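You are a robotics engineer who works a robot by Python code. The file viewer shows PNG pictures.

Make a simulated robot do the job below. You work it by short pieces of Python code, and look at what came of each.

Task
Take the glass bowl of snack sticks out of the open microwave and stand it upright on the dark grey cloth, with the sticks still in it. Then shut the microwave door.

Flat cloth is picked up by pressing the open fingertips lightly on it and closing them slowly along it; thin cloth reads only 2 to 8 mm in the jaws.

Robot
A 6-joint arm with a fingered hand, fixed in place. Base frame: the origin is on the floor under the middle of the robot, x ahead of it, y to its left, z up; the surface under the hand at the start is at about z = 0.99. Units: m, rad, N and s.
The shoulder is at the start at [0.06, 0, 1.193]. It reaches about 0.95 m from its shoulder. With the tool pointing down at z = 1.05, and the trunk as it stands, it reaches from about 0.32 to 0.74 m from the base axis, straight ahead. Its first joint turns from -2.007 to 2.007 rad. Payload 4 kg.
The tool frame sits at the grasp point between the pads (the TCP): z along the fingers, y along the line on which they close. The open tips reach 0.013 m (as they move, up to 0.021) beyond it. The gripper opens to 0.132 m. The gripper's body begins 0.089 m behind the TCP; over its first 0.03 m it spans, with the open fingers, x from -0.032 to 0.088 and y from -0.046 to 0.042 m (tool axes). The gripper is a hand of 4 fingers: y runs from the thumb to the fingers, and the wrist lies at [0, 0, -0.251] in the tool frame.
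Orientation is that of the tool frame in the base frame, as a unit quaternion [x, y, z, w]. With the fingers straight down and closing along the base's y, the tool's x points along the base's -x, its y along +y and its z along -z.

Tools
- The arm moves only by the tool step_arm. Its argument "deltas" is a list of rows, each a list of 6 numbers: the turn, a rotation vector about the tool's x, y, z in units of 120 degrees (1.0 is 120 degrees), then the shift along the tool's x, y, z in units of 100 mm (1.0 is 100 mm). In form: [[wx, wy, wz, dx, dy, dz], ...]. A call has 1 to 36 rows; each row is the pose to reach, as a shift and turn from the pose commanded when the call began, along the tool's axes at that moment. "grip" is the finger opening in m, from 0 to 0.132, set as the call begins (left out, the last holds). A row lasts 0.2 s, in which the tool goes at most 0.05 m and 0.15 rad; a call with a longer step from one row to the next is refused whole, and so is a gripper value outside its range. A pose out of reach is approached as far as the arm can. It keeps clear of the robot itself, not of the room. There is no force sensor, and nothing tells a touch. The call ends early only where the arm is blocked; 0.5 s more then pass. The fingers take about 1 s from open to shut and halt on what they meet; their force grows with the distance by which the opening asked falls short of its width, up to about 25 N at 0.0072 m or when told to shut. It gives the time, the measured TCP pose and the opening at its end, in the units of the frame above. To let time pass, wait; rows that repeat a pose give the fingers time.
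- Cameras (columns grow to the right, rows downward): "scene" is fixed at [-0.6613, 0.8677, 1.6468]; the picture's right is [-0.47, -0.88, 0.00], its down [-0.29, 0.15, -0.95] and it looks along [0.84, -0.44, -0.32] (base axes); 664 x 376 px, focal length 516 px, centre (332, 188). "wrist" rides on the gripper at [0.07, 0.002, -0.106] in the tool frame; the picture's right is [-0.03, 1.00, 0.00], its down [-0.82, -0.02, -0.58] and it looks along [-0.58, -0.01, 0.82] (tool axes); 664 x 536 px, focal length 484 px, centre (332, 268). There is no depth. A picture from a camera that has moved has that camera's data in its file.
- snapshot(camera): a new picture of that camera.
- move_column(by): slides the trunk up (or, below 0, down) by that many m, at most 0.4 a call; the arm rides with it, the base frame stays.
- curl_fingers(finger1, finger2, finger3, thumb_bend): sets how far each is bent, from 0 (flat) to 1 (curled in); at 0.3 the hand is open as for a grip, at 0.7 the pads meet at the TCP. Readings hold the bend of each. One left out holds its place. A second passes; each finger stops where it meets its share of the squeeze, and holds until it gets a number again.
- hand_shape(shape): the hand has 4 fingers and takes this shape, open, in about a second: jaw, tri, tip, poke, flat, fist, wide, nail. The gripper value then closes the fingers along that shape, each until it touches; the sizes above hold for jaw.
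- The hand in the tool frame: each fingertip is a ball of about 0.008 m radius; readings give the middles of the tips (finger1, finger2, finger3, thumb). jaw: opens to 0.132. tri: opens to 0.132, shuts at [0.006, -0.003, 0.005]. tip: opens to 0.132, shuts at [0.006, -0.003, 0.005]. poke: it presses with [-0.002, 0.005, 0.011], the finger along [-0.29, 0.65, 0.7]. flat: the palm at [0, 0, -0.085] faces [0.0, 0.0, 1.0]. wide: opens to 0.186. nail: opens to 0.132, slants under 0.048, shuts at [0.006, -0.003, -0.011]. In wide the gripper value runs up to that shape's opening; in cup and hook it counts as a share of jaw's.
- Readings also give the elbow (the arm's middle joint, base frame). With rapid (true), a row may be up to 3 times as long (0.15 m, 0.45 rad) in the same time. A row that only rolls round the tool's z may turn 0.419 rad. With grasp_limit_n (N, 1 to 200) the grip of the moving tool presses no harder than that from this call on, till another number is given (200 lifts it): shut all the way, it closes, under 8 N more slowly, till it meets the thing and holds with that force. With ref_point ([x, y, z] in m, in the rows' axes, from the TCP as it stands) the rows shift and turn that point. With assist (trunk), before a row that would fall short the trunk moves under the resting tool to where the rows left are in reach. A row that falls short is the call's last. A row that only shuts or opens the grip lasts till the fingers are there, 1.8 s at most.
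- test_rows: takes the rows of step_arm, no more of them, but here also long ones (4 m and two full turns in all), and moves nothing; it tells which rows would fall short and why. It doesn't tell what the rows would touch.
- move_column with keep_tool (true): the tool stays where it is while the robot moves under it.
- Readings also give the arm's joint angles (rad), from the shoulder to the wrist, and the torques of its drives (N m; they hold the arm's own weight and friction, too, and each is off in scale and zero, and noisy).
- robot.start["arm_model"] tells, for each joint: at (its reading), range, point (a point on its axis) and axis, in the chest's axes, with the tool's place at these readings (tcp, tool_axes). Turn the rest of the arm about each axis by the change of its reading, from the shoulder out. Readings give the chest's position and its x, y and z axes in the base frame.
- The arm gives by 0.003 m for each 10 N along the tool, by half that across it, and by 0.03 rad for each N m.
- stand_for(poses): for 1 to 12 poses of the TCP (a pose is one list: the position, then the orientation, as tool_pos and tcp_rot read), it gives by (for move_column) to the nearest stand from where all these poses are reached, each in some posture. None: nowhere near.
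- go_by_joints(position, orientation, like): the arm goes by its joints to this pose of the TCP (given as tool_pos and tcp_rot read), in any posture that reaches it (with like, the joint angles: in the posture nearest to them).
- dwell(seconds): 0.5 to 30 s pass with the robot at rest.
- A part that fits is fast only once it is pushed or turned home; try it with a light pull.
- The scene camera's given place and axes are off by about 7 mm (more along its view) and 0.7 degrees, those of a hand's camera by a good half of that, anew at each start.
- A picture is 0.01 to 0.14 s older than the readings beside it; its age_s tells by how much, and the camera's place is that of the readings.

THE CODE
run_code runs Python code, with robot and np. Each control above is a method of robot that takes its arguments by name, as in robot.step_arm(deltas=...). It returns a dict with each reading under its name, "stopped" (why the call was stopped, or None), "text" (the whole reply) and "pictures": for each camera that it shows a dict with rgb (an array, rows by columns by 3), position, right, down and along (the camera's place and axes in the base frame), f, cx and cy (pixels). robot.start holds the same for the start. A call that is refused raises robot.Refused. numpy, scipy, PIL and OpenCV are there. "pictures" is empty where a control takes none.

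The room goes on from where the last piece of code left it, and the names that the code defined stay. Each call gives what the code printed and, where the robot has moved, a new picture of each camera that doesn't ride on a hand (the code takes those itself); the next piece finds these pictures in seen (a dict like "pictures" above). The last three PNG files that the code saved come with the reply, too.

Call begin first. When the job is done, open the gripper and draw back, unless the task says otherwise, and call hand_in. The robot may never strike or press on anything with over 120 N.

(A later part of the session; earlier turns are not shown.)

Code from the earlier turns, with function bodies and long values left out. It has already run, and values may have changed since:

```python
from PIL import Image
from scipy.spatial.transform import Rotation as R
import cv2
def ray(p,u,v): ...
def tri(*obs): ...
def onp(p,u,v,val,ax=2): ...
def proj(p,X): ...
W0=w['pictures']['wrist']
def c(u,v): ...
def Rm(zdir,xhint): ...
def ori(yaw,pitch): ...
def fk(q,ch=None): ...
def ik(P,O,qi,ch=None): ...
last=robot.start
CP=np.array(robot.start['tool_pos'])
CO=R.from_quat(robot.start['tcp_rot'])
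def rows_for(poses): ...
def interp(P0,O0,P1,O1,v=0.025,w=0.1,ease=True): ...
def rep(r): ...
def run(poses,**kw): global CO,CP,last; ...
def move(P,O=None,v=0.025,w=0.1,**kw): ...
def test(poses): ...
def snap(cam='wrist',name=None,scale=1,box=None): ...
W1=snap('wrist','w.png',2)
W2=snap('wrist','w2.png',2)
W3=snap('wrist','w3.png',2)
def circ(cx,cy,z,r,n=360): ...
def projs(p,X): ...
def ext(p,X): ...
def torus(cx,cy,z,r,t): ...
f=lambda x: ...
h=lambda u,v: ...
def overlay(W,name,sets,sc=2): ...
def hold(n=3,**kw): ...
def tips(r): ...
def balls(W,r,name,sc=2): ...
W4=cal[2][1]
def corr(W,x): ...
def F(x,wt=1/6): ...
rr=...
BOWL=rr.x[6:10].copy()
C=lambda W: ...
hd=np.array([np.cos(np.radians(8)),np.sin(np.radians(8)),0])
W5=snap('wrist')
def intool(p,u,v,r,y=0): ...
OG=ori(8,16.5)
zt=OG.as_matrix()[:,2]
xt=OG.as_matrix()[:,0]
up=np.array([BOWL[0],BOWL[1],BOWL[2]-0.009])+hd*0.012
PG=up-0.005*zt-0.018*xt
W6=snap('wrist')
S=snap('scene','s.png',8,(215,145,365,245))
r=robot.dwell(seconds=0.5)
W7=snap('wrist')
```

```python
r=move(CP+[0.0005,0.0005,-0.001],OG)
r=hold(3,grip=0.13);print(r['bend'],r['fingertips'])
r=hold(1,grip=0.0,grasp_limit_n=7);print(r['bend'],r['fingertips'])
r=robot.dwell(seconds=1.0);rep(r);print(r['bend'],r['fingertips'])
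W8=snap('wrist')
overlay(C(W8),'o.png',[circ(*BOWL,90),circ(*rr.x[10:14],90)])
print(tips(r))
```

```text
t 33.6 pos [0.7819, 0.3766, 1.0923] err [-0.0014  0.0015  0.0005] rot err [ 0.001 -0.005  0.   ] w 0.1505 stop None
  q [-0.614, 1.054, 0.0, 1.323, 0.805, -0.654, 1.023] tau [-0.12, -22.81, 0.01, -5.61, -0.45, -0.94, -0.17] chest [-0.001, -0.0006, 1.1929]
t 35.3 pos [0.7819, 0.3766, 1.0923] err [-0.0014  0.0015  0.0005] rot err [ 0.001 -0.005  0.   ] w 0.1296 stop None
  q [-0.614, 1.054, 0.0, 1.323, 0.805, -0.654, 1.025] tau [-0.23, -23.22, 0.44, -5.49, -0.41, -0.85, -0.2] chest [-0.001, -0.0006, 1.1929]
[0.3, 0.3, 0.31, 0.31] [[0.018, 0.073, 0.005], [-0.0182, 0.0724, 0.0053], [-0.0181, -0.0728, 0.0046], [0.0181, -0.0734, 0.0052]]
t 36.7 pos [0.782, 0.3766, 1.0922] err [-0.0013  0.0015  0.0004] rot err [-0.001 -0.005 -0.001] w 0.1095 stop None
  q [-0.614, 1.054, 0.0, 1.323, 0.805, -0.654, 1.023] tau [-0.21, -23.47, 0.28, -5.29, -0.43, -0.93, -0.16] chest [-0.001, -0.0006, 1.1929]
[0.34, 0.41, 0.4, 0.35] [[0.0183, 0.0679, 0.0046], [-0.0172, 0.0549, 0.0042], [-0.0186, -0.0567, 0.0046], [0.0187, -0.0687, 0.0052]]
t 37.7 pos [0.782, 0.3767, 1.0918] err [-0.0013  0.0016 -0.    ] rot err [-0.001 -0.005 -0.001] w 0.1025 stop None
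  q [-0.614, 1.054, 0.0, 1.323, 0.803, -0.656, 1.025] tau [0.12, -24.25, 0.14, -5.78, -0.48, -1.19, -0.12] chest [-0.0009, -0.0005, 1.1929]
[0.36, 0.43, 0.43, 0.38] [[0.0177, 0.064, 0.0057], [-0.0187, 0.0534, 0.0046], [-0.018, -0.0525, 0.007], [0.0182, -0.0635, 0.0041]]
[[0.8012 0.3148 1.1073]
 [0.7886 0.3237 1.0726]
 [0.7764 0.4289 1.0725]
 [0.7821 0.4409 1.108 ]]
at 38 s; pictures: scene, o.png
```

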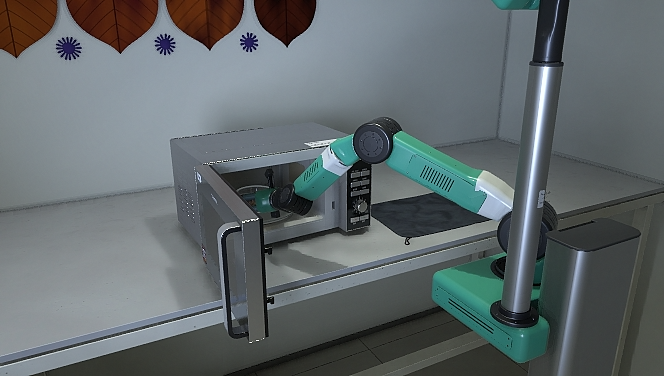

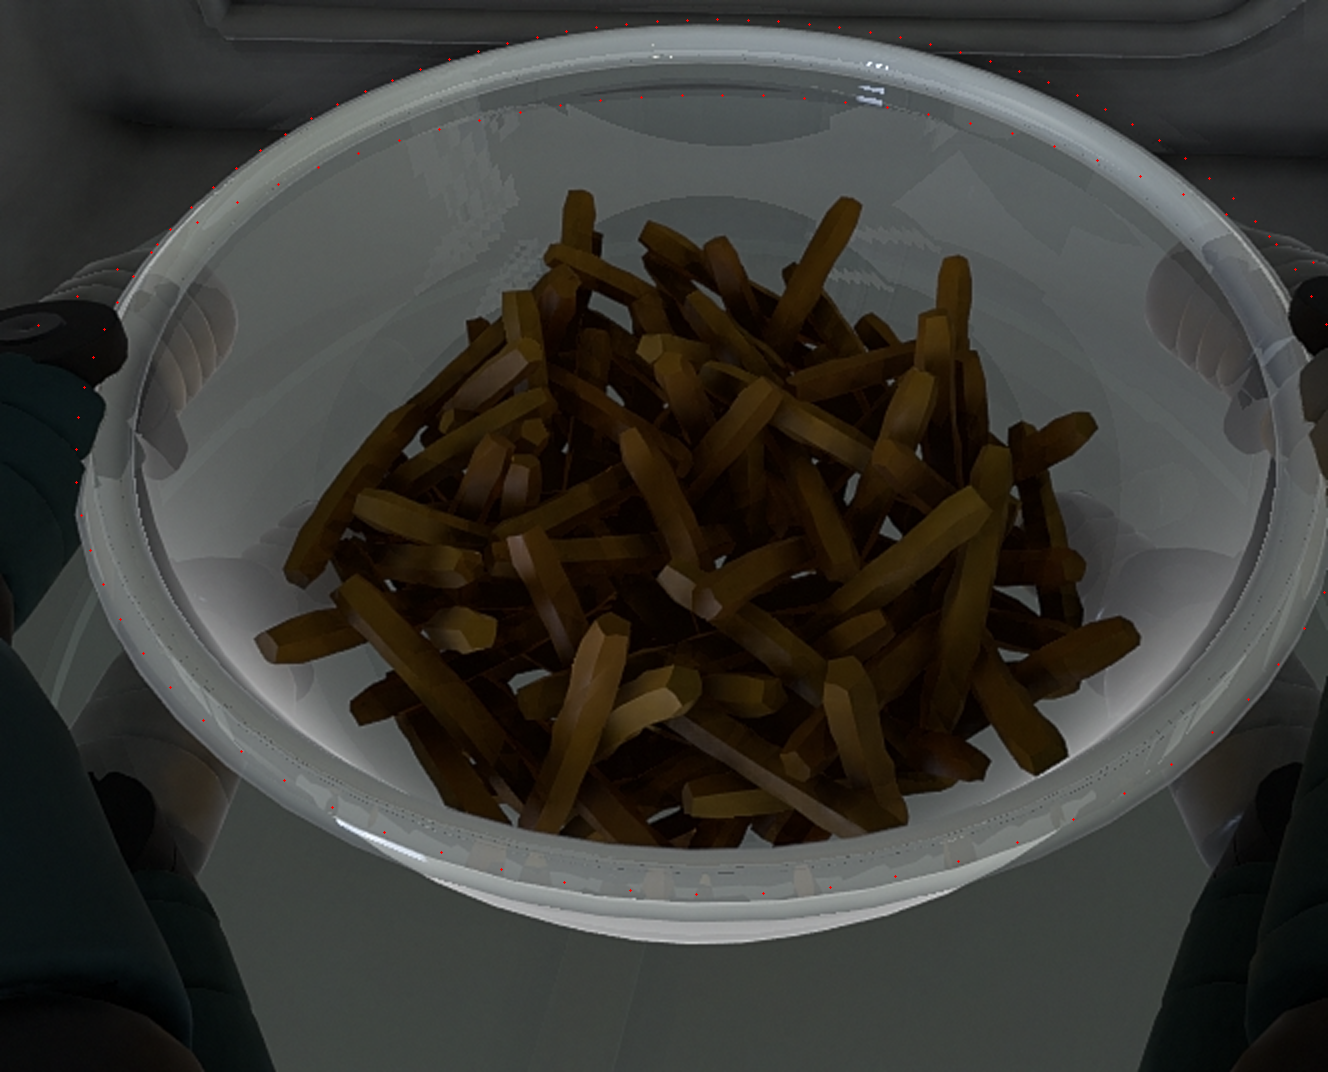

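```python
r=hold(3,grip=0.0,grasp_limit_n=12);print(r['bend'],r['fingertips'])
W9=snap('wrist')
r=move(CP+[0,0,0.012],v=0.003);r=robot.dwell(seconds=0.7);rep(r);print(r['bend'],r['fingertips'])
W10=snap('wrist')
Image.fromarray(np.vstack([np.hstack([W8['rgb'],W9['rgb']]),np.hstack([W10['rgb'],np.clip(128+2*(W10['rgb'].astype(int)-W9['rgb']),0,255).astype(np.uint8)])])).save('a.png')
S=snap('scene','s.png',8,(215,145,365,245))
```

```text
t 39.0 pos [0.7823, 0.3766, 1.0922] err [-0.001   0.0015  0.0004] rot err [ 0.001 -0.005  0.003] w 0.1007 stop None
  q [-0.614, 1.052, 0.0, 1.323, 0.803, -0.654, 1.025] tau [0.58, -25.66, 0.49, -5.95, -0.59, -1.39, -0.16] chest [-0.0007, -0.0005, 1.1929]
[0.36, 0.43, 0.44, 0.38] [[0.0177, 0.064, 0.0057], [-0.0187, 0.0534, 0.0046], [-0.0181, -0.0508, 0.006], [0.018, -0.0618, 0.0046]]
t 40.7 pos [0.7827, 0.3761, 1.1061] err [-0.0006  0.001   0.0023] rot err [-0.001 -0.005  0.002] w 0.1007 stop None
  q [-0.614, 1.031, 0.0, 1.319, 0.827, -0.637, 0.995] tau [0.03, -25.5, 0.58, -6.63, -0.51, -1.15, -0.23] chest [-0.0008, -0.0005, 1.1929]
t 41.4 pos [0.7828, 0.3761, 1.106] err [-0.0005  0.001   0.0022] rot err [ 0.001 -0.005  0.003] w 0.1007 stop None
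  q [-0.614, 1.031, 0.0, 1.319, 0.826, -0.637, 0.995] tau [-0.53, -24.81, 0.33, -6.14, -0.6, -1.27, -0.18] chest [-0.0008, -0.0005, 1.1929]
[0.36, 0.43, 0.44, 0.38] [[0.0177, 0.064, 0.0057], [-0.0187, 0.0534, 0.0046], [-0.0181, -0.0508, 0.006], [0.018, -0.0618, 0.0046]]
at 41 s; pictures: scene, a.png, s.png
```

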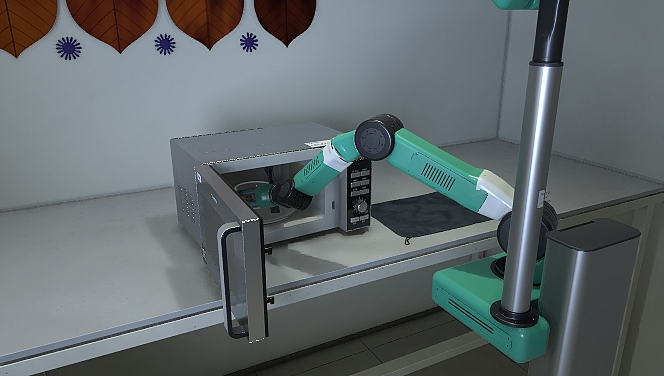

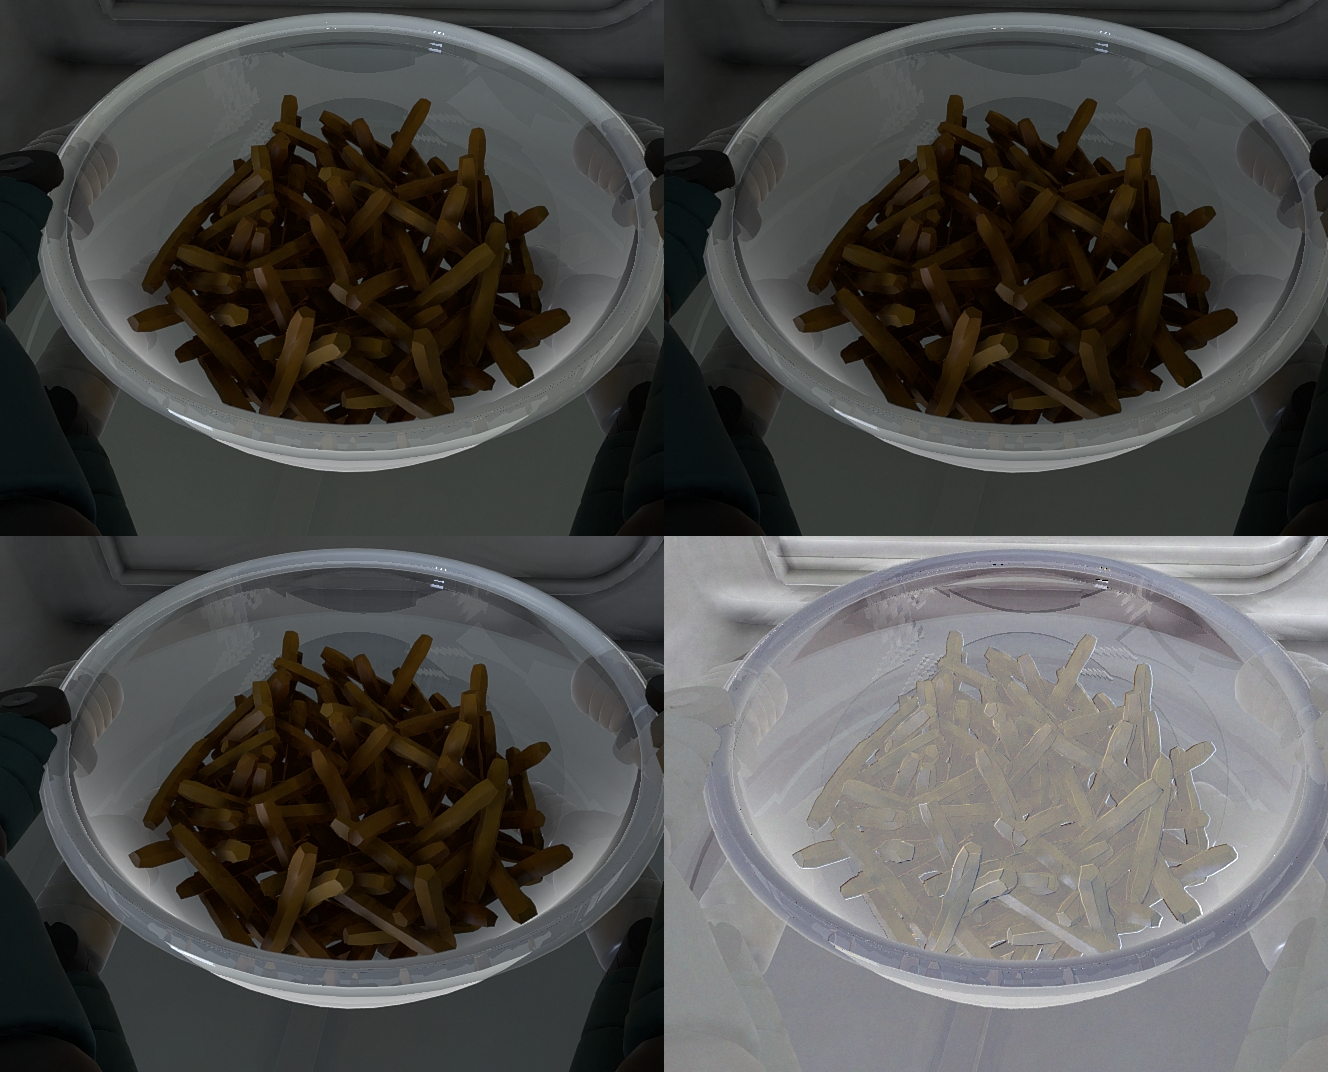

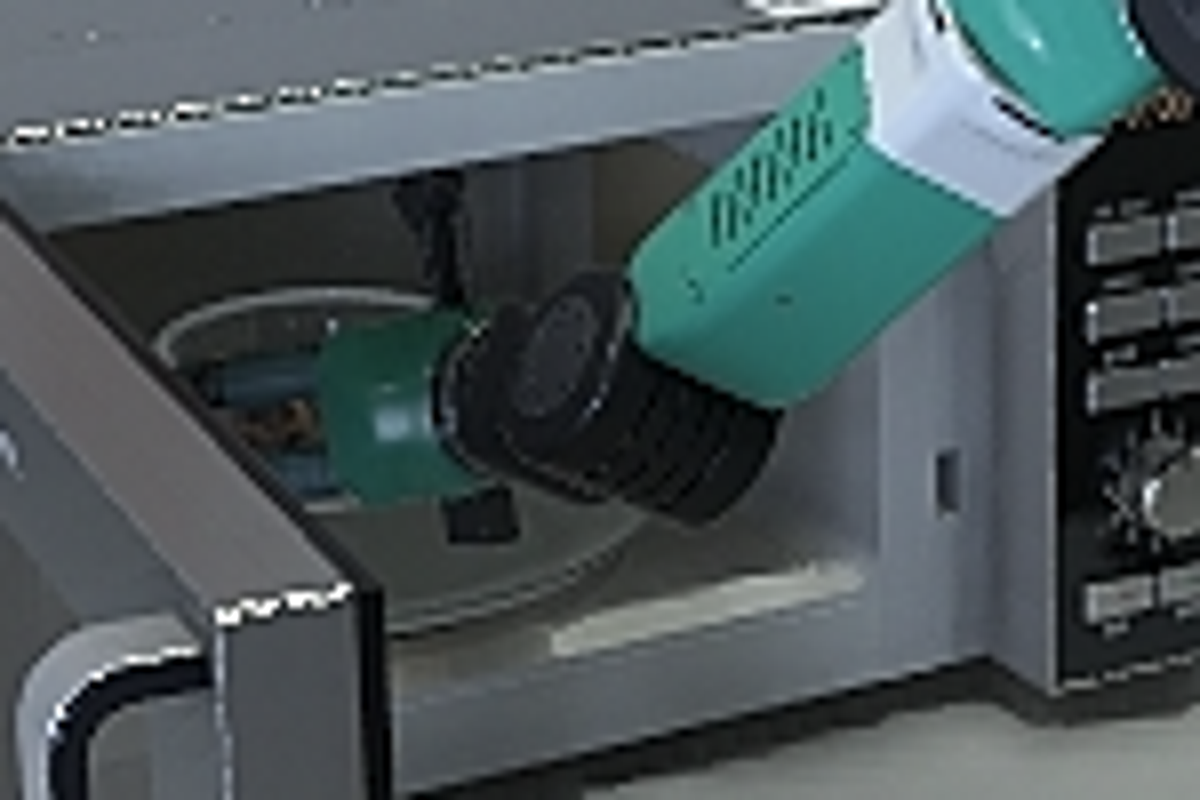

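```python
ZGRASP=1.0922
O2=ori(8,14.5)
P1=np.array([0.755,0.371,1.111])
P2=np.array([0.685,0.361,1.112])
P3=np.array([0.64,0.354,1.125])
pp=interp(CP,CO,P1,O2,v=0.008,ease=False)+interp(P1,O2,P2,O2,v=0.01,ease=False)+interp(P2,O2,P3,OG,v=0.01,ease=False)
test(pp)
r=run(pp);print(r['bend'])
W11=snap('wrist','w.png',1)
```

```text
every row is in reach
fingertips at the last pose, as now bent (base frame): [[0.66, 0.292, 1.142], [0.647, 0.302, 1.107], [0.633, 0.405, 1.107], [0.641, 0.418, 1.142]]
t 45.2 pos [0.6393, 0.352, 1.128] err [-0.0007 -0.002   0.003 ] rot err [-0.002 -0.005  0.001] w 0.1006 stop None
  q [-0.752, 0.766, 0.0, 1.904, 0.768, -0.92, 1.234] tau [-0.76, -20.89, 0.07, -4.64, -0.39, -1.52, -0.23] chest [-0.001, -0.0005, 1.1929]
[0.36, 0.43, 0.44, 0.38]
at 45 s; pictures: scene, w.png
```

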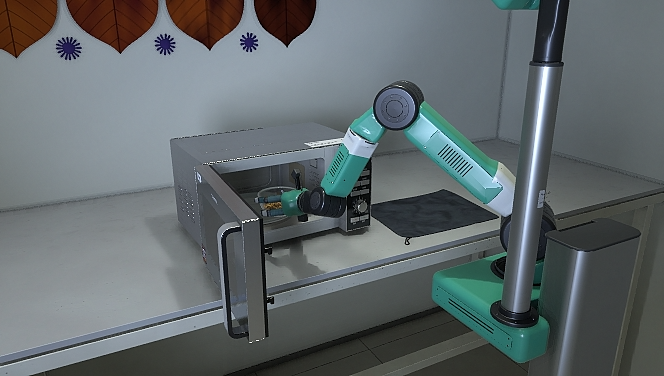

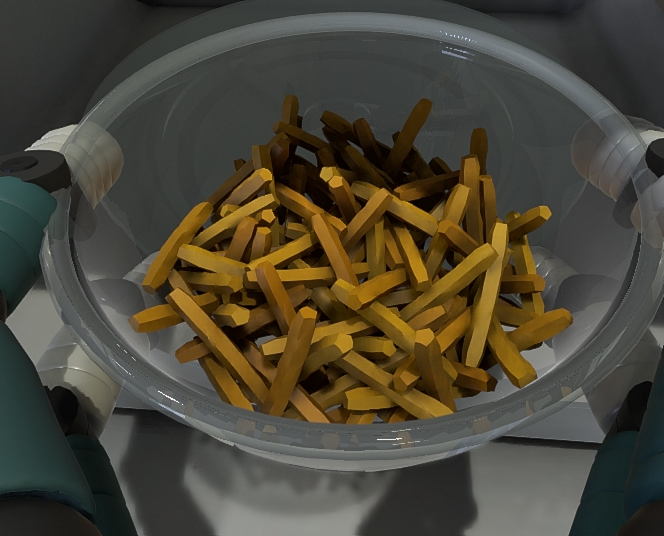

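```python
for a in [(279,350),(262,130),(0,118),(100,352)]:
    print(a,onp(C(W0),*a,0.992))
print('speck',tri((C(W1),*h(448,661)),(C(W2),*h(570,831)),(C(W3),*h(440,888)),(C(W4),*h(483,747))))
print('speck',tri((C(W1),*h(330,788)),(C(W2),*h(455,997))))
wps=[(CP,CO),([0.50,0.335,1.15],ori(6,16.5)),([0.475,0.2,1.21],ori(-20,16.5)),([0.475,0.05,1.23],ori(-40,16.5)),([0.52,-0.07,1.23],ori(-36,16.5)),([0.60,-0.17,1.17],ori(-23,16.5)),([0.635,-0.195,1.09],ori(-19,16.5))]
from scipy.interpolate import CubicSpline,PchipInterpolator
def spline(wl,v=0.018):
    A=np.array(wl,float);s=np.r_[0,np.cumsum(np.linalg.norm(np.diff(A[:,:3],axis=0),axis=1))]
    cs=PchipInterpolator(s,A);n=int(s[-1]/v)+5
    wt=np.ones(n);wt[:4]=[.2,.4,.6,.8];wt[-4:]=[.8,.6,.4,.2];ts=np.cumsum(wt)/wt.sum()*s[-1]
    return [(x[:3],ori(x[3],x[4])) for x in cs(ts)]
wl=[list(CP)+[8,16.5],[0.51,0.335,1.15,4,16.5],[0.475,0.2,1.21,-20,16.5],[0.475,0.05,1.23,-40,16.5],[0.52,-0.07,1.23,-36,16.5],[0.60,-0.17,1.17,-23,16.5],[0.635,-0.195,1.09,-19,16.5]]
pp=spline(wl);print(len(pp))
def dbox(X,lo,hi): return np.linalg.norm(np.maximum(np.maximum(np.array(lo)-X,X-np.array(hi)),0),axis=-1)
hp=np.array([[sx*0.018,sy*y,z] for sx in(-1,1) for sy in (-1,1) for y,z in [(0.075,0.005),(0.085,-0.015),(0.08,-0.04),(0.05,-0.09),(0.05,-0.14),(0.07,-0.25)]])
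q=np.array(last['joint angles'])
for i,(P,O) in enumerate(pp):
    q,e=ik(P,O,q)
    X=np.vstack([P+O.apply(hp),circ(P[0],P[1],P[2]+0.025,0.066,24)])
    if i%3==0: print(i,P.round(3),q.round(2),round(e,4),'panel',dbox(X,[0.565,0.06,0.99],[0.98,0.16,1.28]).min().round(3),'door',dbox(X,[0.2,0.53,1.0],[0.62,0.62,1.28]).min().round(3))
test(pp[:36])
```

```text
(279, 350) [ 0.7909 -0.0119  0.992 ]
(262, 130) [ 0.5023 -0.0002  0.992 ]
(0, 118) [ 0.4836 -0.2393  0.992 ]
(100, 352) [ 0.7872 -0.2424  0.992 ]
speck (array([0.5297, 0.3753, 1.118 ]), [0.0196, 0.0174, 0.0089, 0.0051])
speck (array([0.4902, 0.3861, 1.1147]), [0.0266, 0.0266])
49
0 [0.635 0.354 1.125] [-0.76  0.77  0.    1.91  0.78 -0.92  1.23] 0.0 panel 0.107 door 0.093
3 [0.595 0.352 1.129] [-0.82  0.72  0.    2.02  0.82 -0.99  1.26] 0.0 panel 0.106 door 0.095
6 [0.539 0.345 1.139] [-0.93  0.65  0.    2.15  0.93 -1.06  1.29] 0.0 panel 0.103 door 0.102
9 [0.507 0.333 1.152] [-0.99  0.59  0.    2.22  1.04 -1.1   1.28] 0.0 panel 0.107 door 0.113
12 [0.489 0.295 1.174] [-1.02  0.52  0.    2.27  1.21 -1.13  1.22] 0.0 panel 0.089 door 0.149
15 [0.478 0.239 1.198] [-1.01  0.43  0.    2.31  1.39 -1.18  1.16] 0.0 panel 0.052 door 0.165
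18 [0.475 0.185 1.213] [-0.96  0.38  0.    2.33  1.5  -1.22  1.12] 0.0 panel 0.027 door 0.187
21 [0.475 0.132 1.223] [-0.89  0.35  0.    2.34  1.58 -1.26  1.09] 0.0 panel 0.024 door 0.21
24 [0.475 0.079 1.229] [-0.79  0.31  0.    2.36  1.61 -1.27  1.09] 0.0 panel 0.024 door 0.244
27 [0.478 0.027 1.23 ] [-0.66  0.26  0.    2.45  1.5  -1.22  1.13] 0.0 panel 0.028 door 0.293
30 [ 0.496 -0.025  1.23 ] [-0.47  0.23  0.    2.51  1.28 -1.14  1.17] 0.0 panel 0.026 door 0.348
33 [ 0.521 -0.072  1.23 ] [-0.26  0.23  0.    2.51  1.02 -1.05  1.22] 0.0 panel 0.052 door 0.401
36 [ 0.55  -0.115  1.217] [-0.04  0.28  0.    2.5   0.69 -0.99  1.34] 0.0 panel 0.085 door 0.458
39 [ 0.583 -0.153  1.19 ] [ 0.16  0.4   0.    2.44  0.33 -1.    1.47] 0.0 panel 0.122 door 0.514
42 [ 0.609 -0.177  1.157] [ 0.26  0.53  0.    2.37  0.13 -1.04  1.54] 0.0 panel 0.147 door 0.551
45 [ 0.628 -0.192  1.112] [ 0.31  0.68  0.    2.3   0.03 -1.12  1.56] 0.0 panel 0.162 door 0.573
48 [ 0.635 -0.195  1.09 ] [ 0.32  0.74  0.    2.27  0.01 -1.15  1.57] 0.0 panel 0.165 door 0.579
every row is in reach
fingertips at the last pose, as now bent (base frame): [[0.513, -0.16, 1.241], [0.51, -0.145, 1.206], [0.567, -0.058, 1.206], [0.582, -0.053, 1.241]]
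at 45 s; pictures: scene
```

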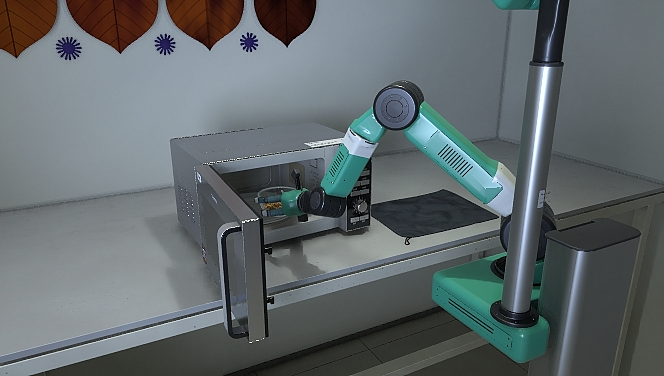

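```python
r=run(pp[:]);print(r['bend'])
r=robot.dwell(seconds=0.5);rep(r)
W12=snap('wrist','w.png',2)
S=snap('scene','s.png',6,(340,130,540,270))
```

```text
t 56.1 pos [0.636, -0.1937, 1.091] err [0.001  0.0013 0.001 ] rot err [-0.001  0.001  0.   ] w 0.0996 stop None
  q [0.319, 0.738, 0.0, 2.272, 0.014, -1.148, 1.567] tau [-0.45, -17.64, 0.2, -2.71, -0.1, -1.59, -0.16] chest [-0.0009, -0.0007, 1.1929]
[0.36, 0.43, 0.44, 0.38]
t 56.6 pos [0.636, -0.1937, 1.0908] err [0.001  0.0013 0.0008] rot err [-0.     0.006 -0.003] w 0.0996 stop None
  q [0.319, 0.738, 0.0, 2.272, 0.014, -1.148, 1.567] tau [-0.42, -18.23, 0.1, -3.04, -0.04, -1.55, -0.22] chest [-0.0008, -0.0007, 1.1929]
at 57 s; pictures: scene, w.png, s.png
```

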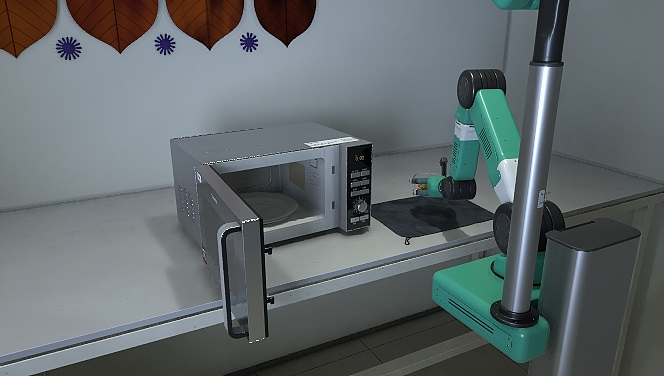

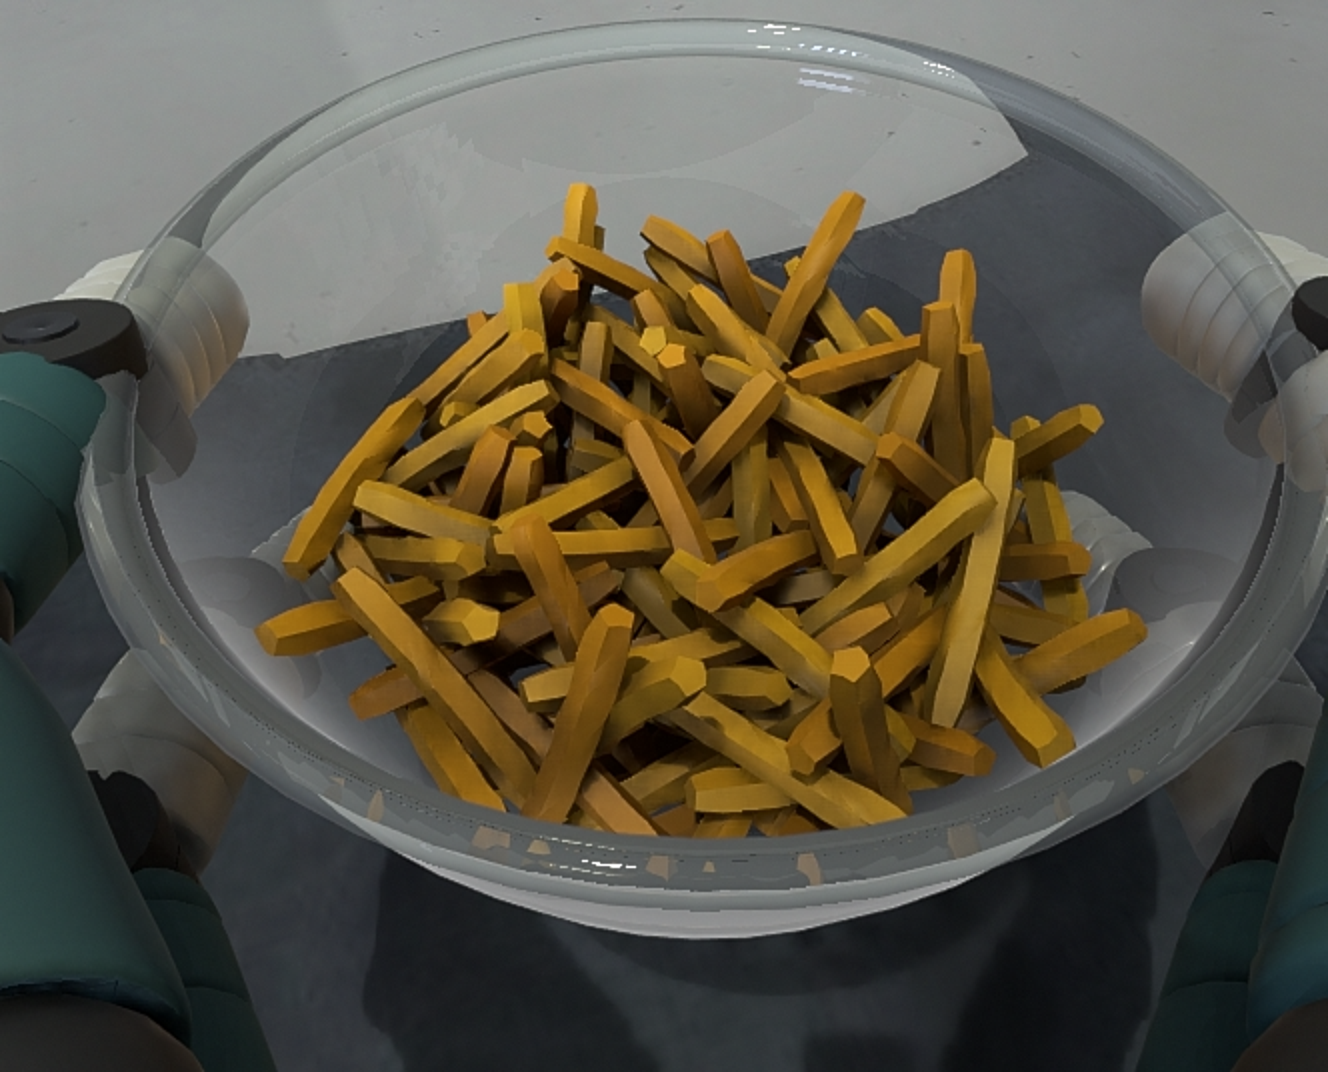

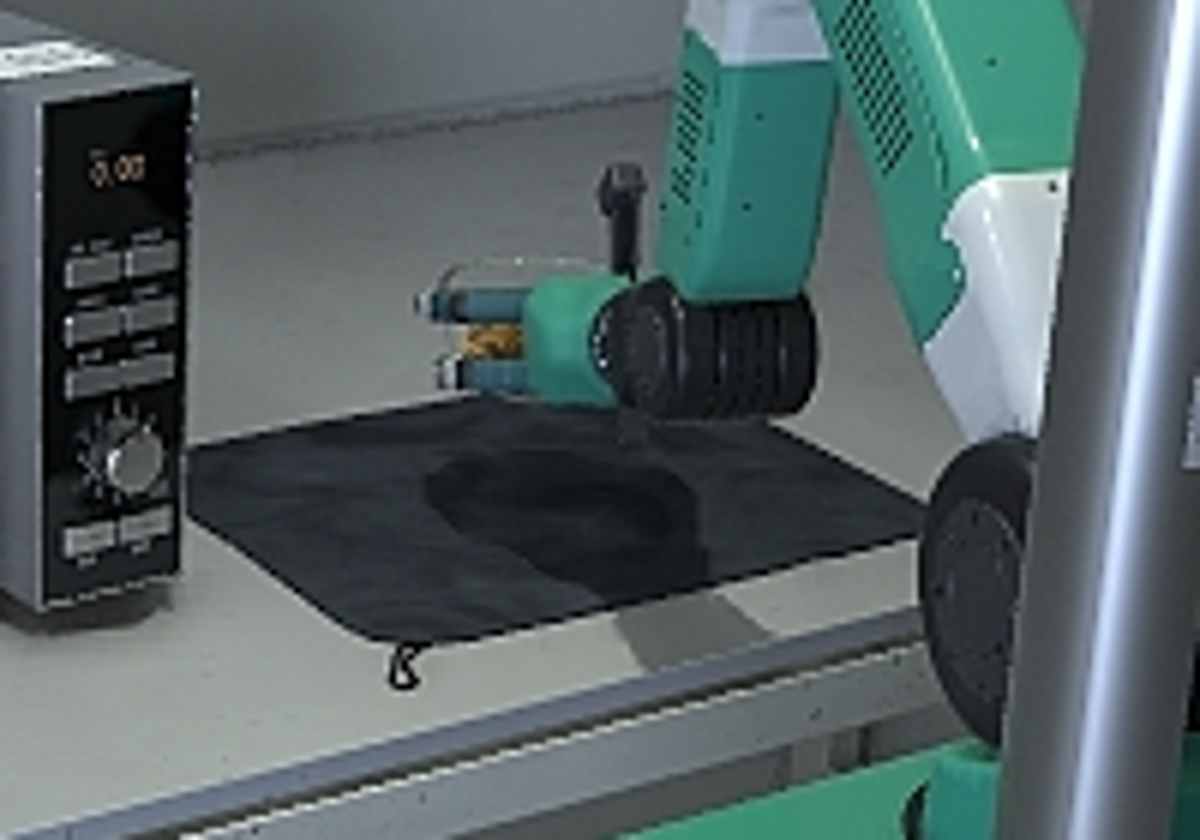

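```python
for z in (0.98,0.99,1.0):
    print(z,[onp(C(W12),*h(*a),z)[:2] for a in [(290,358),(460,320),(760,258)]],[onp(C(W0),*a,z)[:2] for a in [(270,351),(190,352),(110,352)]])
r=move([0.635,-0.197,1.042],v=0.008)
def tq(n=3):
    T=[]
    for i in range(n):
        r=robot.dwell(seconds=0.5);T.append(r['joint torques'])
    return r,np.mean(T,0)
r,T0=tq();print(r['tool_pos'],T0)
Wd=[snap('wrist')]
for k in range(12):
    r=robot.step_arm(deltas=rows_for([(CP+[0,0,-0.002],CO)]*2));CP=CP+[0,0,-0.002]
    r,T=tq(2);Wd.append(snap('wrist'))
    sh=cv2.phaseCorrelate(*[cv2.cvtColor(w['rgb'][140:400,200:520],cv2.COLOR_RGB2GRAY).astype(np.float32) for w in (Wd[0],Wd[-1])])[0]
    print(round(CP[2],4),r['tool_pos'],(T-T0).round(2),np.round(sh,2),r['bend'])
    if T[5]-T0[5]>0.45 or abs(sh[1])>2.5: break
Image.fromarray(Wd[-1]['rgb']).save('w.png')
S=snap('scene','s.png',8,(370,150,510,250))
```

```text
0.98 [array([ 0.8152, -0.1254]), array([ 0.8134, -0.1793]), array([ 0.8073, -0.2815])] [array([ 0.8046, -0.0262]), array([ 0.8031, -0.1321]), array([ 0.7997, -0.2377])]
0.99 [array([ 0.8026, -0.1273]), array([ 0.8008, -0.1786]), array([ 0.795 , -0.2758])] [array([ 0.7944, -0.0241]), array([ 0.7929, -0.1276]), array([ 0.7896, -0.2309])]
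1.0 [array([ 0.79  , -0.1292]), array([ 0.7883, -0.1779]), array([ 0.7828, -0.27  ])] [array([ 0.7842, -0.0219]), array([ 0.7828, -0.1231]), array([ 0.7795, -0.2241])]
t 59.0 pos [0.6348, -0.1971, 1.0442] err [-0.0002 -0.0001  0.0022] rot err [-0.     0.006 -0.003] w 0.0995 stop None
  q [0.328, 0.873, 0.0, 2.246, 0.005, -1.257, 1.569] tau [-0.13, -18.73, 0.17, -2.48, -0.08, -1.5, -0.22] chest [-0.0007, -0.0007, 1.1929]
[0.6347, -0.1971, 1.0443] [ -0.3633 -19.27     0.2567  -2.37    -0.0367  -1.5567  -0.2   ]
1.04 [0.6351, -0.1965, 1.0425] [ 0.15 -0.11  0.02  0.06 -0.02 -0.01  0.  ] [-0.01 -0.  ] [0.36, 0.43, 0.44, 0.38]
1.038 [0.6339, -0.1973, 1.0401] [-0.    0.18  0.19  0.11  0.01  0.01  0.02] [ 0.   -0.01] [0.36, 0.43, 0.44, 0.38]
1.036 [0.634, -0.1962, 1.0386] [ 0.01 -0.07  0.03  0.23 -0.01  0.01 -0.01] [-0.   -0.01] [0.36, 0.43, 0.44, 0.38]
1.034 [0.635, -0.1959, 1.036] [-0.05 -0.05 -0.01  0.15 -0.01  0.01  0.01] [-0.16 -0.74] [0.36, 0.43, 0.44, 0.38]
1.032 [0.6345, -0.1959, 1.033] [ 0.22 -0.05 -0.01  0.05 -0.    0.02  0.03] [-0.2  -0.72] [0.36, 0.43, 0.44, 0.38]
1.03 [0.6364, -0.1954, 1.0321] [-0.02 -0.06  0.09  0.22 -0.    0.01  0.02] [-0.2  -0.72] [0.36, 0.43, 0.44, 0.38]
1.028 [0.6348, -0.1964, 1.0305] [-0.01 -0.21 -0.07  0.16  0.01  0.04  0.02] [-0.23 -0.69] [0.36, 0.43, 0.44, 0.38]
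1.026 [0.6357, -0.1978, 1.0287] [-0.05 -0.18 -0.02  0.27  0.    0.01  0.  ] [-0.24 -0.7 ] [0.36, 0.43, 0.44, 0.38]
1.024 [0.6353, -0.1964, 1.0258] [ 0.23 -0.07  0.11  0.31  0.02  0.03  0.02] [-0.25 -0.71] [0.36, 0.43, 0.44, 0.38]
1.022 [0.6348, -0.197, 1.0241] [-0.05 -0.18 -0.05  0.24 -0.02  0.03  0.03] [-0.23 -0.72] [0.36, 0.43, 0.44, 0.38]
1.02 [0.6348, -0.1976, 1.0225] [-0.05  2.37  0.1   1.7  -0.12  1.14  0.06] [-0.11 -1.21] [0.36, 0.43, 0.44, 0.38]
at 78 s; pictures: scene, w.png, s.png
```

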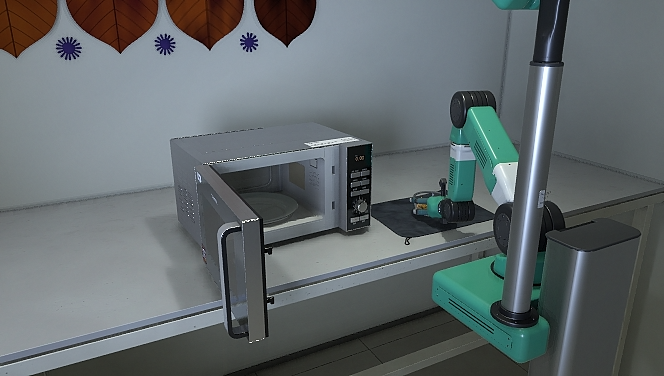

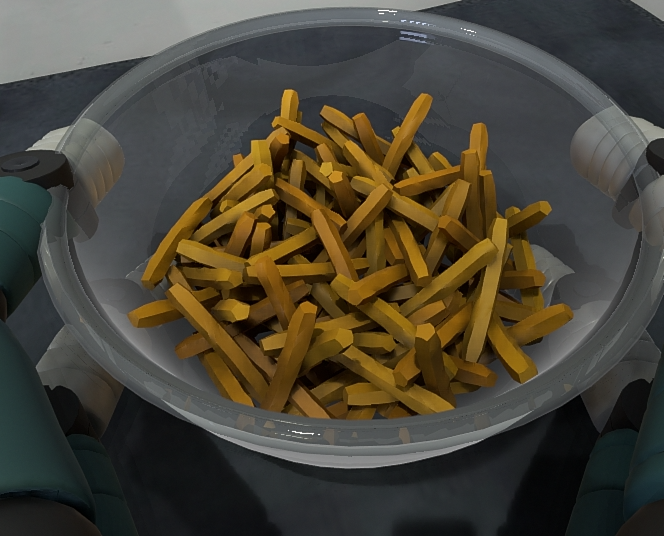

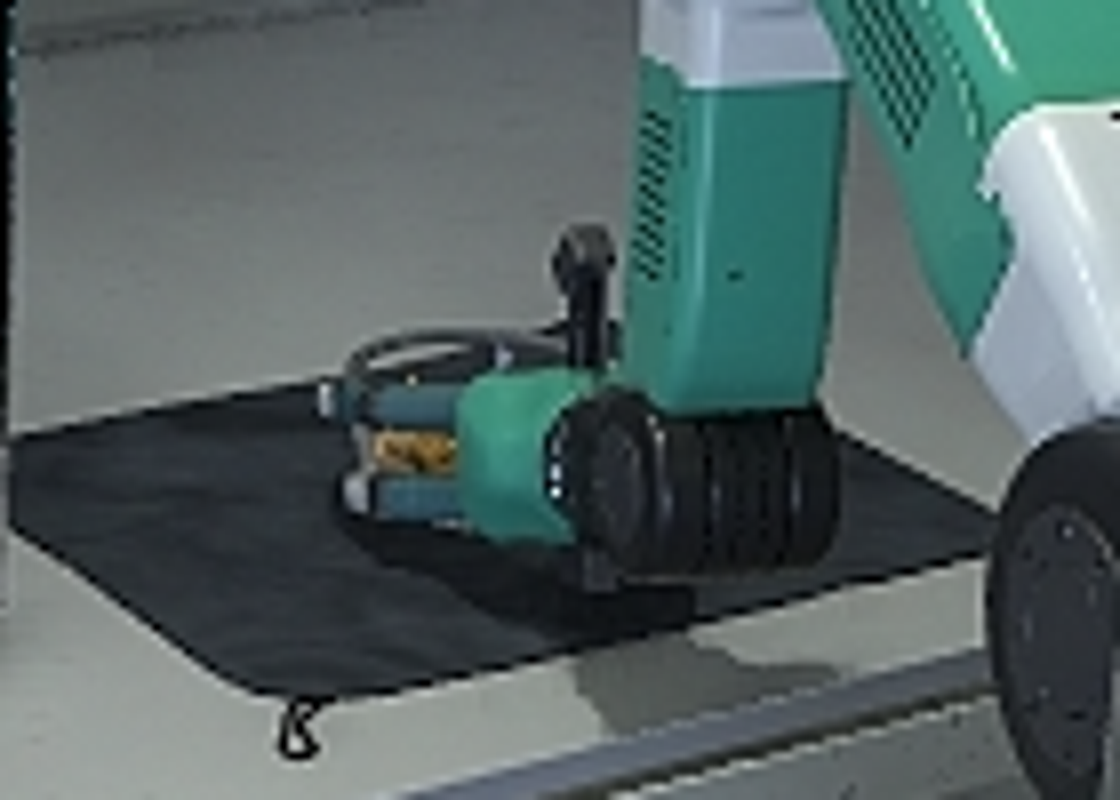

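```python
r=hold(3,grip=0.0,grasp_limit_n=4);print(r['bend'])
r=hold(3,grip=0.12);print(r['bend'])
r=hold(3,grip=0.155);print(r['bend'])
Wa=snap('wrist')
zt=CO.as_matrix()[:,2]
pp=interp(CP,CO,CP-0.085*zt+[0,0,0.005],CO,v=0.012)
q=np.array(last['joint angles']);print(ik(*pp[-1],q));test(pp)
r=run(pp)
Wb=snap('wrist')
Image.fromarray(np.hstack([Wa['rgb'],Wb['rgb']])).save('a.png')
```

```text
t 79.1 pos [0.6348, -0.1976, 1.0223] err [-0.0002 -0.0006  0.0023] rot err [-0.002  0.003 -0.001] w 0.1002 stop None
  q [0.328, 0.932, 0.0, 2.227, 0.007, -1.3, 1.567] tau [-0.87, -16.42, 0.31, -0.98, -0.22, -0.46, -0.16] chest [-0.0012, -0.0006, 1.1929]
[0.36, 0.43, 0.44, 0.38]
t 80.9 pos [0.6357, -0.1968, 1.0219] err [0.0007 0.0002 0.0019] rot err [-0.001  0.003 -0.003] w 0.1204 stop None
  q [0.328, 0.937, 0.0, 2.227, 0.005, -1.3, 1.571] tau [-0.76, -17.93, 0.24, -1.65, -0.03, -1.11, -0.2] chest [-0.001, -0.0006, 1.1929]
[0.34, 0.34, 0.34, 0.34]
t 82.8 pos [0.6358, -0.1968, 1.022] err [0.0008 0.0002 0.002 ] rot err [-0.001  0.003 -0.003] w 0.1544 stop None
  q [0.328, 0.937, 0.0, 2.225, 0.005, -1.3, 1.569] tau [-0.2, -18.02, 0.05, -1.47, -0.04, -1.03, -0.19] chest [-0.001, -0.0006, 1.1929]
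[0.2, 0.2, 0.19, 0.14]
(array([ 0.3254,  0.8526,  0.    ,  2.5184,  0.006 , -1.5122,  1.5721]), np.float64(3.352595761196298e-11))
every row is in reach
fingertips at the last pose, as now bent (base frame): [[0.533, -0.252, 1.068], [0.525, -0.249, 1.033], [0.579, -0.087, 1.034], [0.589, -0.091, 1.068]]
t 85.2 pos [0.5579, -0.1704, 1.0493] err [-0.      0.0001  0.0002] rot err [-0.001  0.003 -0.003] w 0.1545 stop None
  q [0.325, 0.848, 0.0, 2.522, 0.009, -1.51, 1.571] tau [-0.76, -16.64, 0.23, 0.01, 0.05, -1.1, -0.13] chest [-0.0009, -0.0007, 1.1929]
at 85 s; pictures: scene, a.png
```

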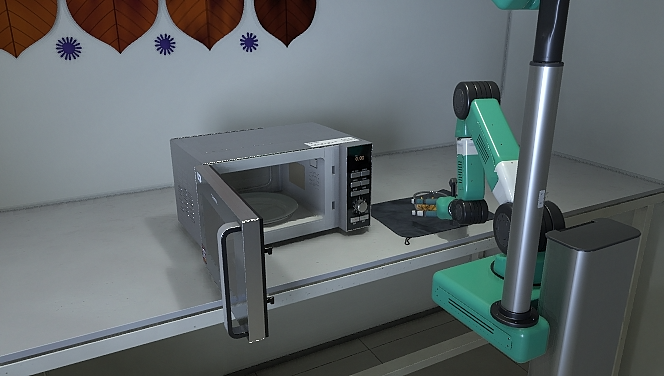

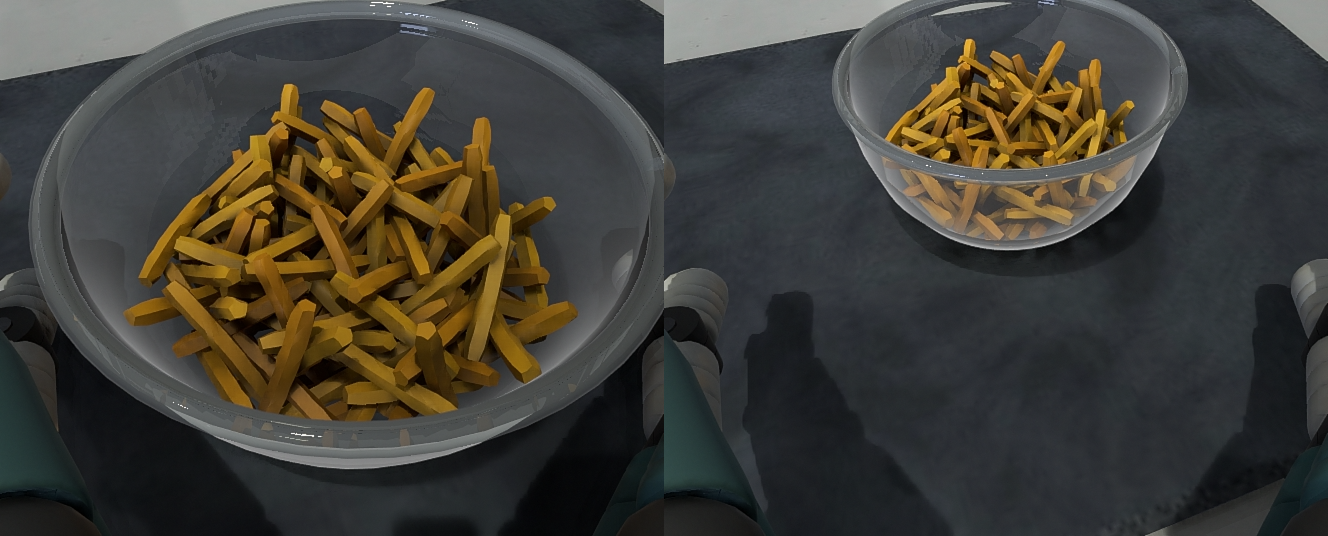

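```python
az=np.degrees(np.arctan2(CP[1],CP[0]-0.059))
def pol(rad,azd,z): return np.array([0.059+rad*np.cos(np.radians(azd)),rad*np.sin(np.radians(azd)),z])
wl=[list(CP)+[az,16.5],list(pol(0.53,az,1.12))+[az,20],list(pol(0.52,az,1.25))+[az,35],list(pol(0.47,az,1.32))+[az,62],list(pol(0.40,az,1.33))+[az,90]]
A=np.array(wl);pp=[]
for a,b in zip(A[:-1],A[1:]):
    pp+=interp(a[:3],ori(*a[3:]),b[:3],ori(*b[3:]),v=0.025,w=0.09,ease=False)
q=np.array(last['joint angles'])
for P,O in pp:
    q,e=ik(P,O,q);print(q.round(2),round(e,4))
test(pp)
```

```text
[ 0.33  0.75  0.    2.53  0.   -1.4   1.57] 0.0
[ 0.33  0.66  0.    2.53  0.   -1.29  1.57] 0.0
[ 0.33  0.56  0.    2.52  0.   -1.16  1.57] 0.0
[ 0.33  0.46  0.    2.5   0.   -1.    1.57] 0.0
[ 0.33  0.36  0.    2.47  0.   -0.83  1.57] 0.0
[ 0.33  0.28  0.    2.43  0.   -0.66  1.57] 0.0
[ 0.33  0.2   0.    2.38  0.   -0.49  1.57] 0.0
[ 0.33  0.14  0.    2.32  0.   -0.32  1.57] 0.0
[ 0.33  0.09  0.    2.25  0.01 -0.16  1.56] 0.0
[ 0.33  0.06  0.    2.19 -0.08  0.01  1.66] 0.0
[ 0.33  0.04  0.    2.12 -0.01  0.19  1.58] 0.0
[ 0.33  0.02  0.    2.04 -0.    0.36  1.57] 0.0
[ 0.33  0.02  0.    1.96 -0.    0.52  1.57] 0.0
[ 0.33  0.03  0.    1.87 -0.    0.68  1.57] 0.0
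[ 0.33  0.04  0.    1.79 -0.    0.83  1.57] 0.0
[ 0.33  0.05  0.    1.73 -0.    0.95  1.57] 0.0
[ 0.33  0.07  0.    1.68 -0.    1.06  1.57] 0.0
[ 0.33  0.09  0.    1.64 -0.    1.17  1.57] 0.0
[ 0.33  0.11  0.    1.59 -0.    1.28  1.57] 0.0
[ 0.33  0.13  0.    1.55 -0.    1.38  1.57] 0.0
[0.33 0.16 0.   1.51 0.   1.48 1.57] 0.0
every row is in reach
fingertips at the last pose, as now bent (base frame): [[0.427, -0.215, 1.333], [0.393, -0.204, 1.332], [0.448, -0.042, 1.333], [0.482, -0.055, 1.333]]
at 85 s; pictures: scene
```

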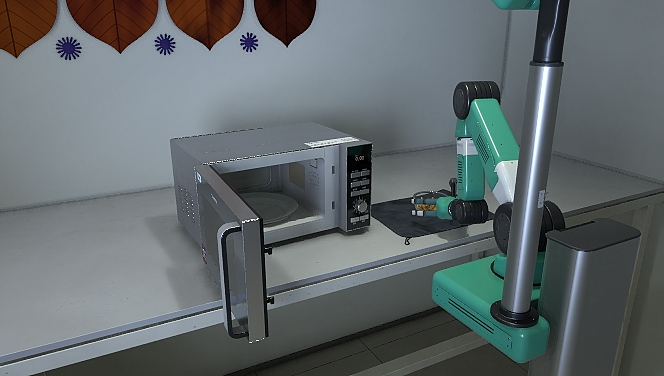

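```python
r=run(pp)
r=robot.hand_shape(shape='jaw')
r=robot.move_column(by=0.085);last=r;print(r['text'])
CP=np.array(r['tool_pos']);chest=np.array(r['chest position'])
S1=snap('scene','s.png',4,(150,100,520,360))
```

```text
t 89.9 pos [0.4373, -0.1289, 1.3325] err [-0.0002  0.0004  0.0025] rot err [-0.003 -0.006  0.006] w 0.1545 stop None
  q [0.328, 0.15, 0.0, 1.511, -0.002, 1.477, 1.569] tau [-0.63, -9.5, 0.29, -5.88, -0.06, 0.11, -0.18] chest [-0.0011, -0.0006, 1.1929]
time_s: 92.4
tool_pos: [0.4371, -0.1283, 1.4145]
tcp_rot: [0.987, -0.161, 0.002, 0.001]
gripper_width: 0.132
shape: jaw
bend: [0.3, 0.3, 0.29, 0.3]
fingertips: [[0.0182, 0.0744, 0.0049], [-0.0185, 0.0732, 0.0051], [-0.0184, -0.0744, 0.0052], [0.0183, -0.0737, 0.0061]]
joint angles: [0.328, 0.154, 0.0, 1.504, -0.002, 1.482, 1.569]
joint torques: [-0.3, -10.44, 0.11, -5.53, -0.04, 0.14, -0.21]
elbow: [0.1519, -0.0326, 1.6539]
trunk travel left (down, up): [-0.985, 0.005]
chest position: [0.0008, 0.0001, 1.2752]
chest axes: [[1.0, 0.0, -0.0001], [0.0, 1.0, 0.0], [0.0001, 0.0, 1.0]]
at 92 s; pictures: scene, s.png
```

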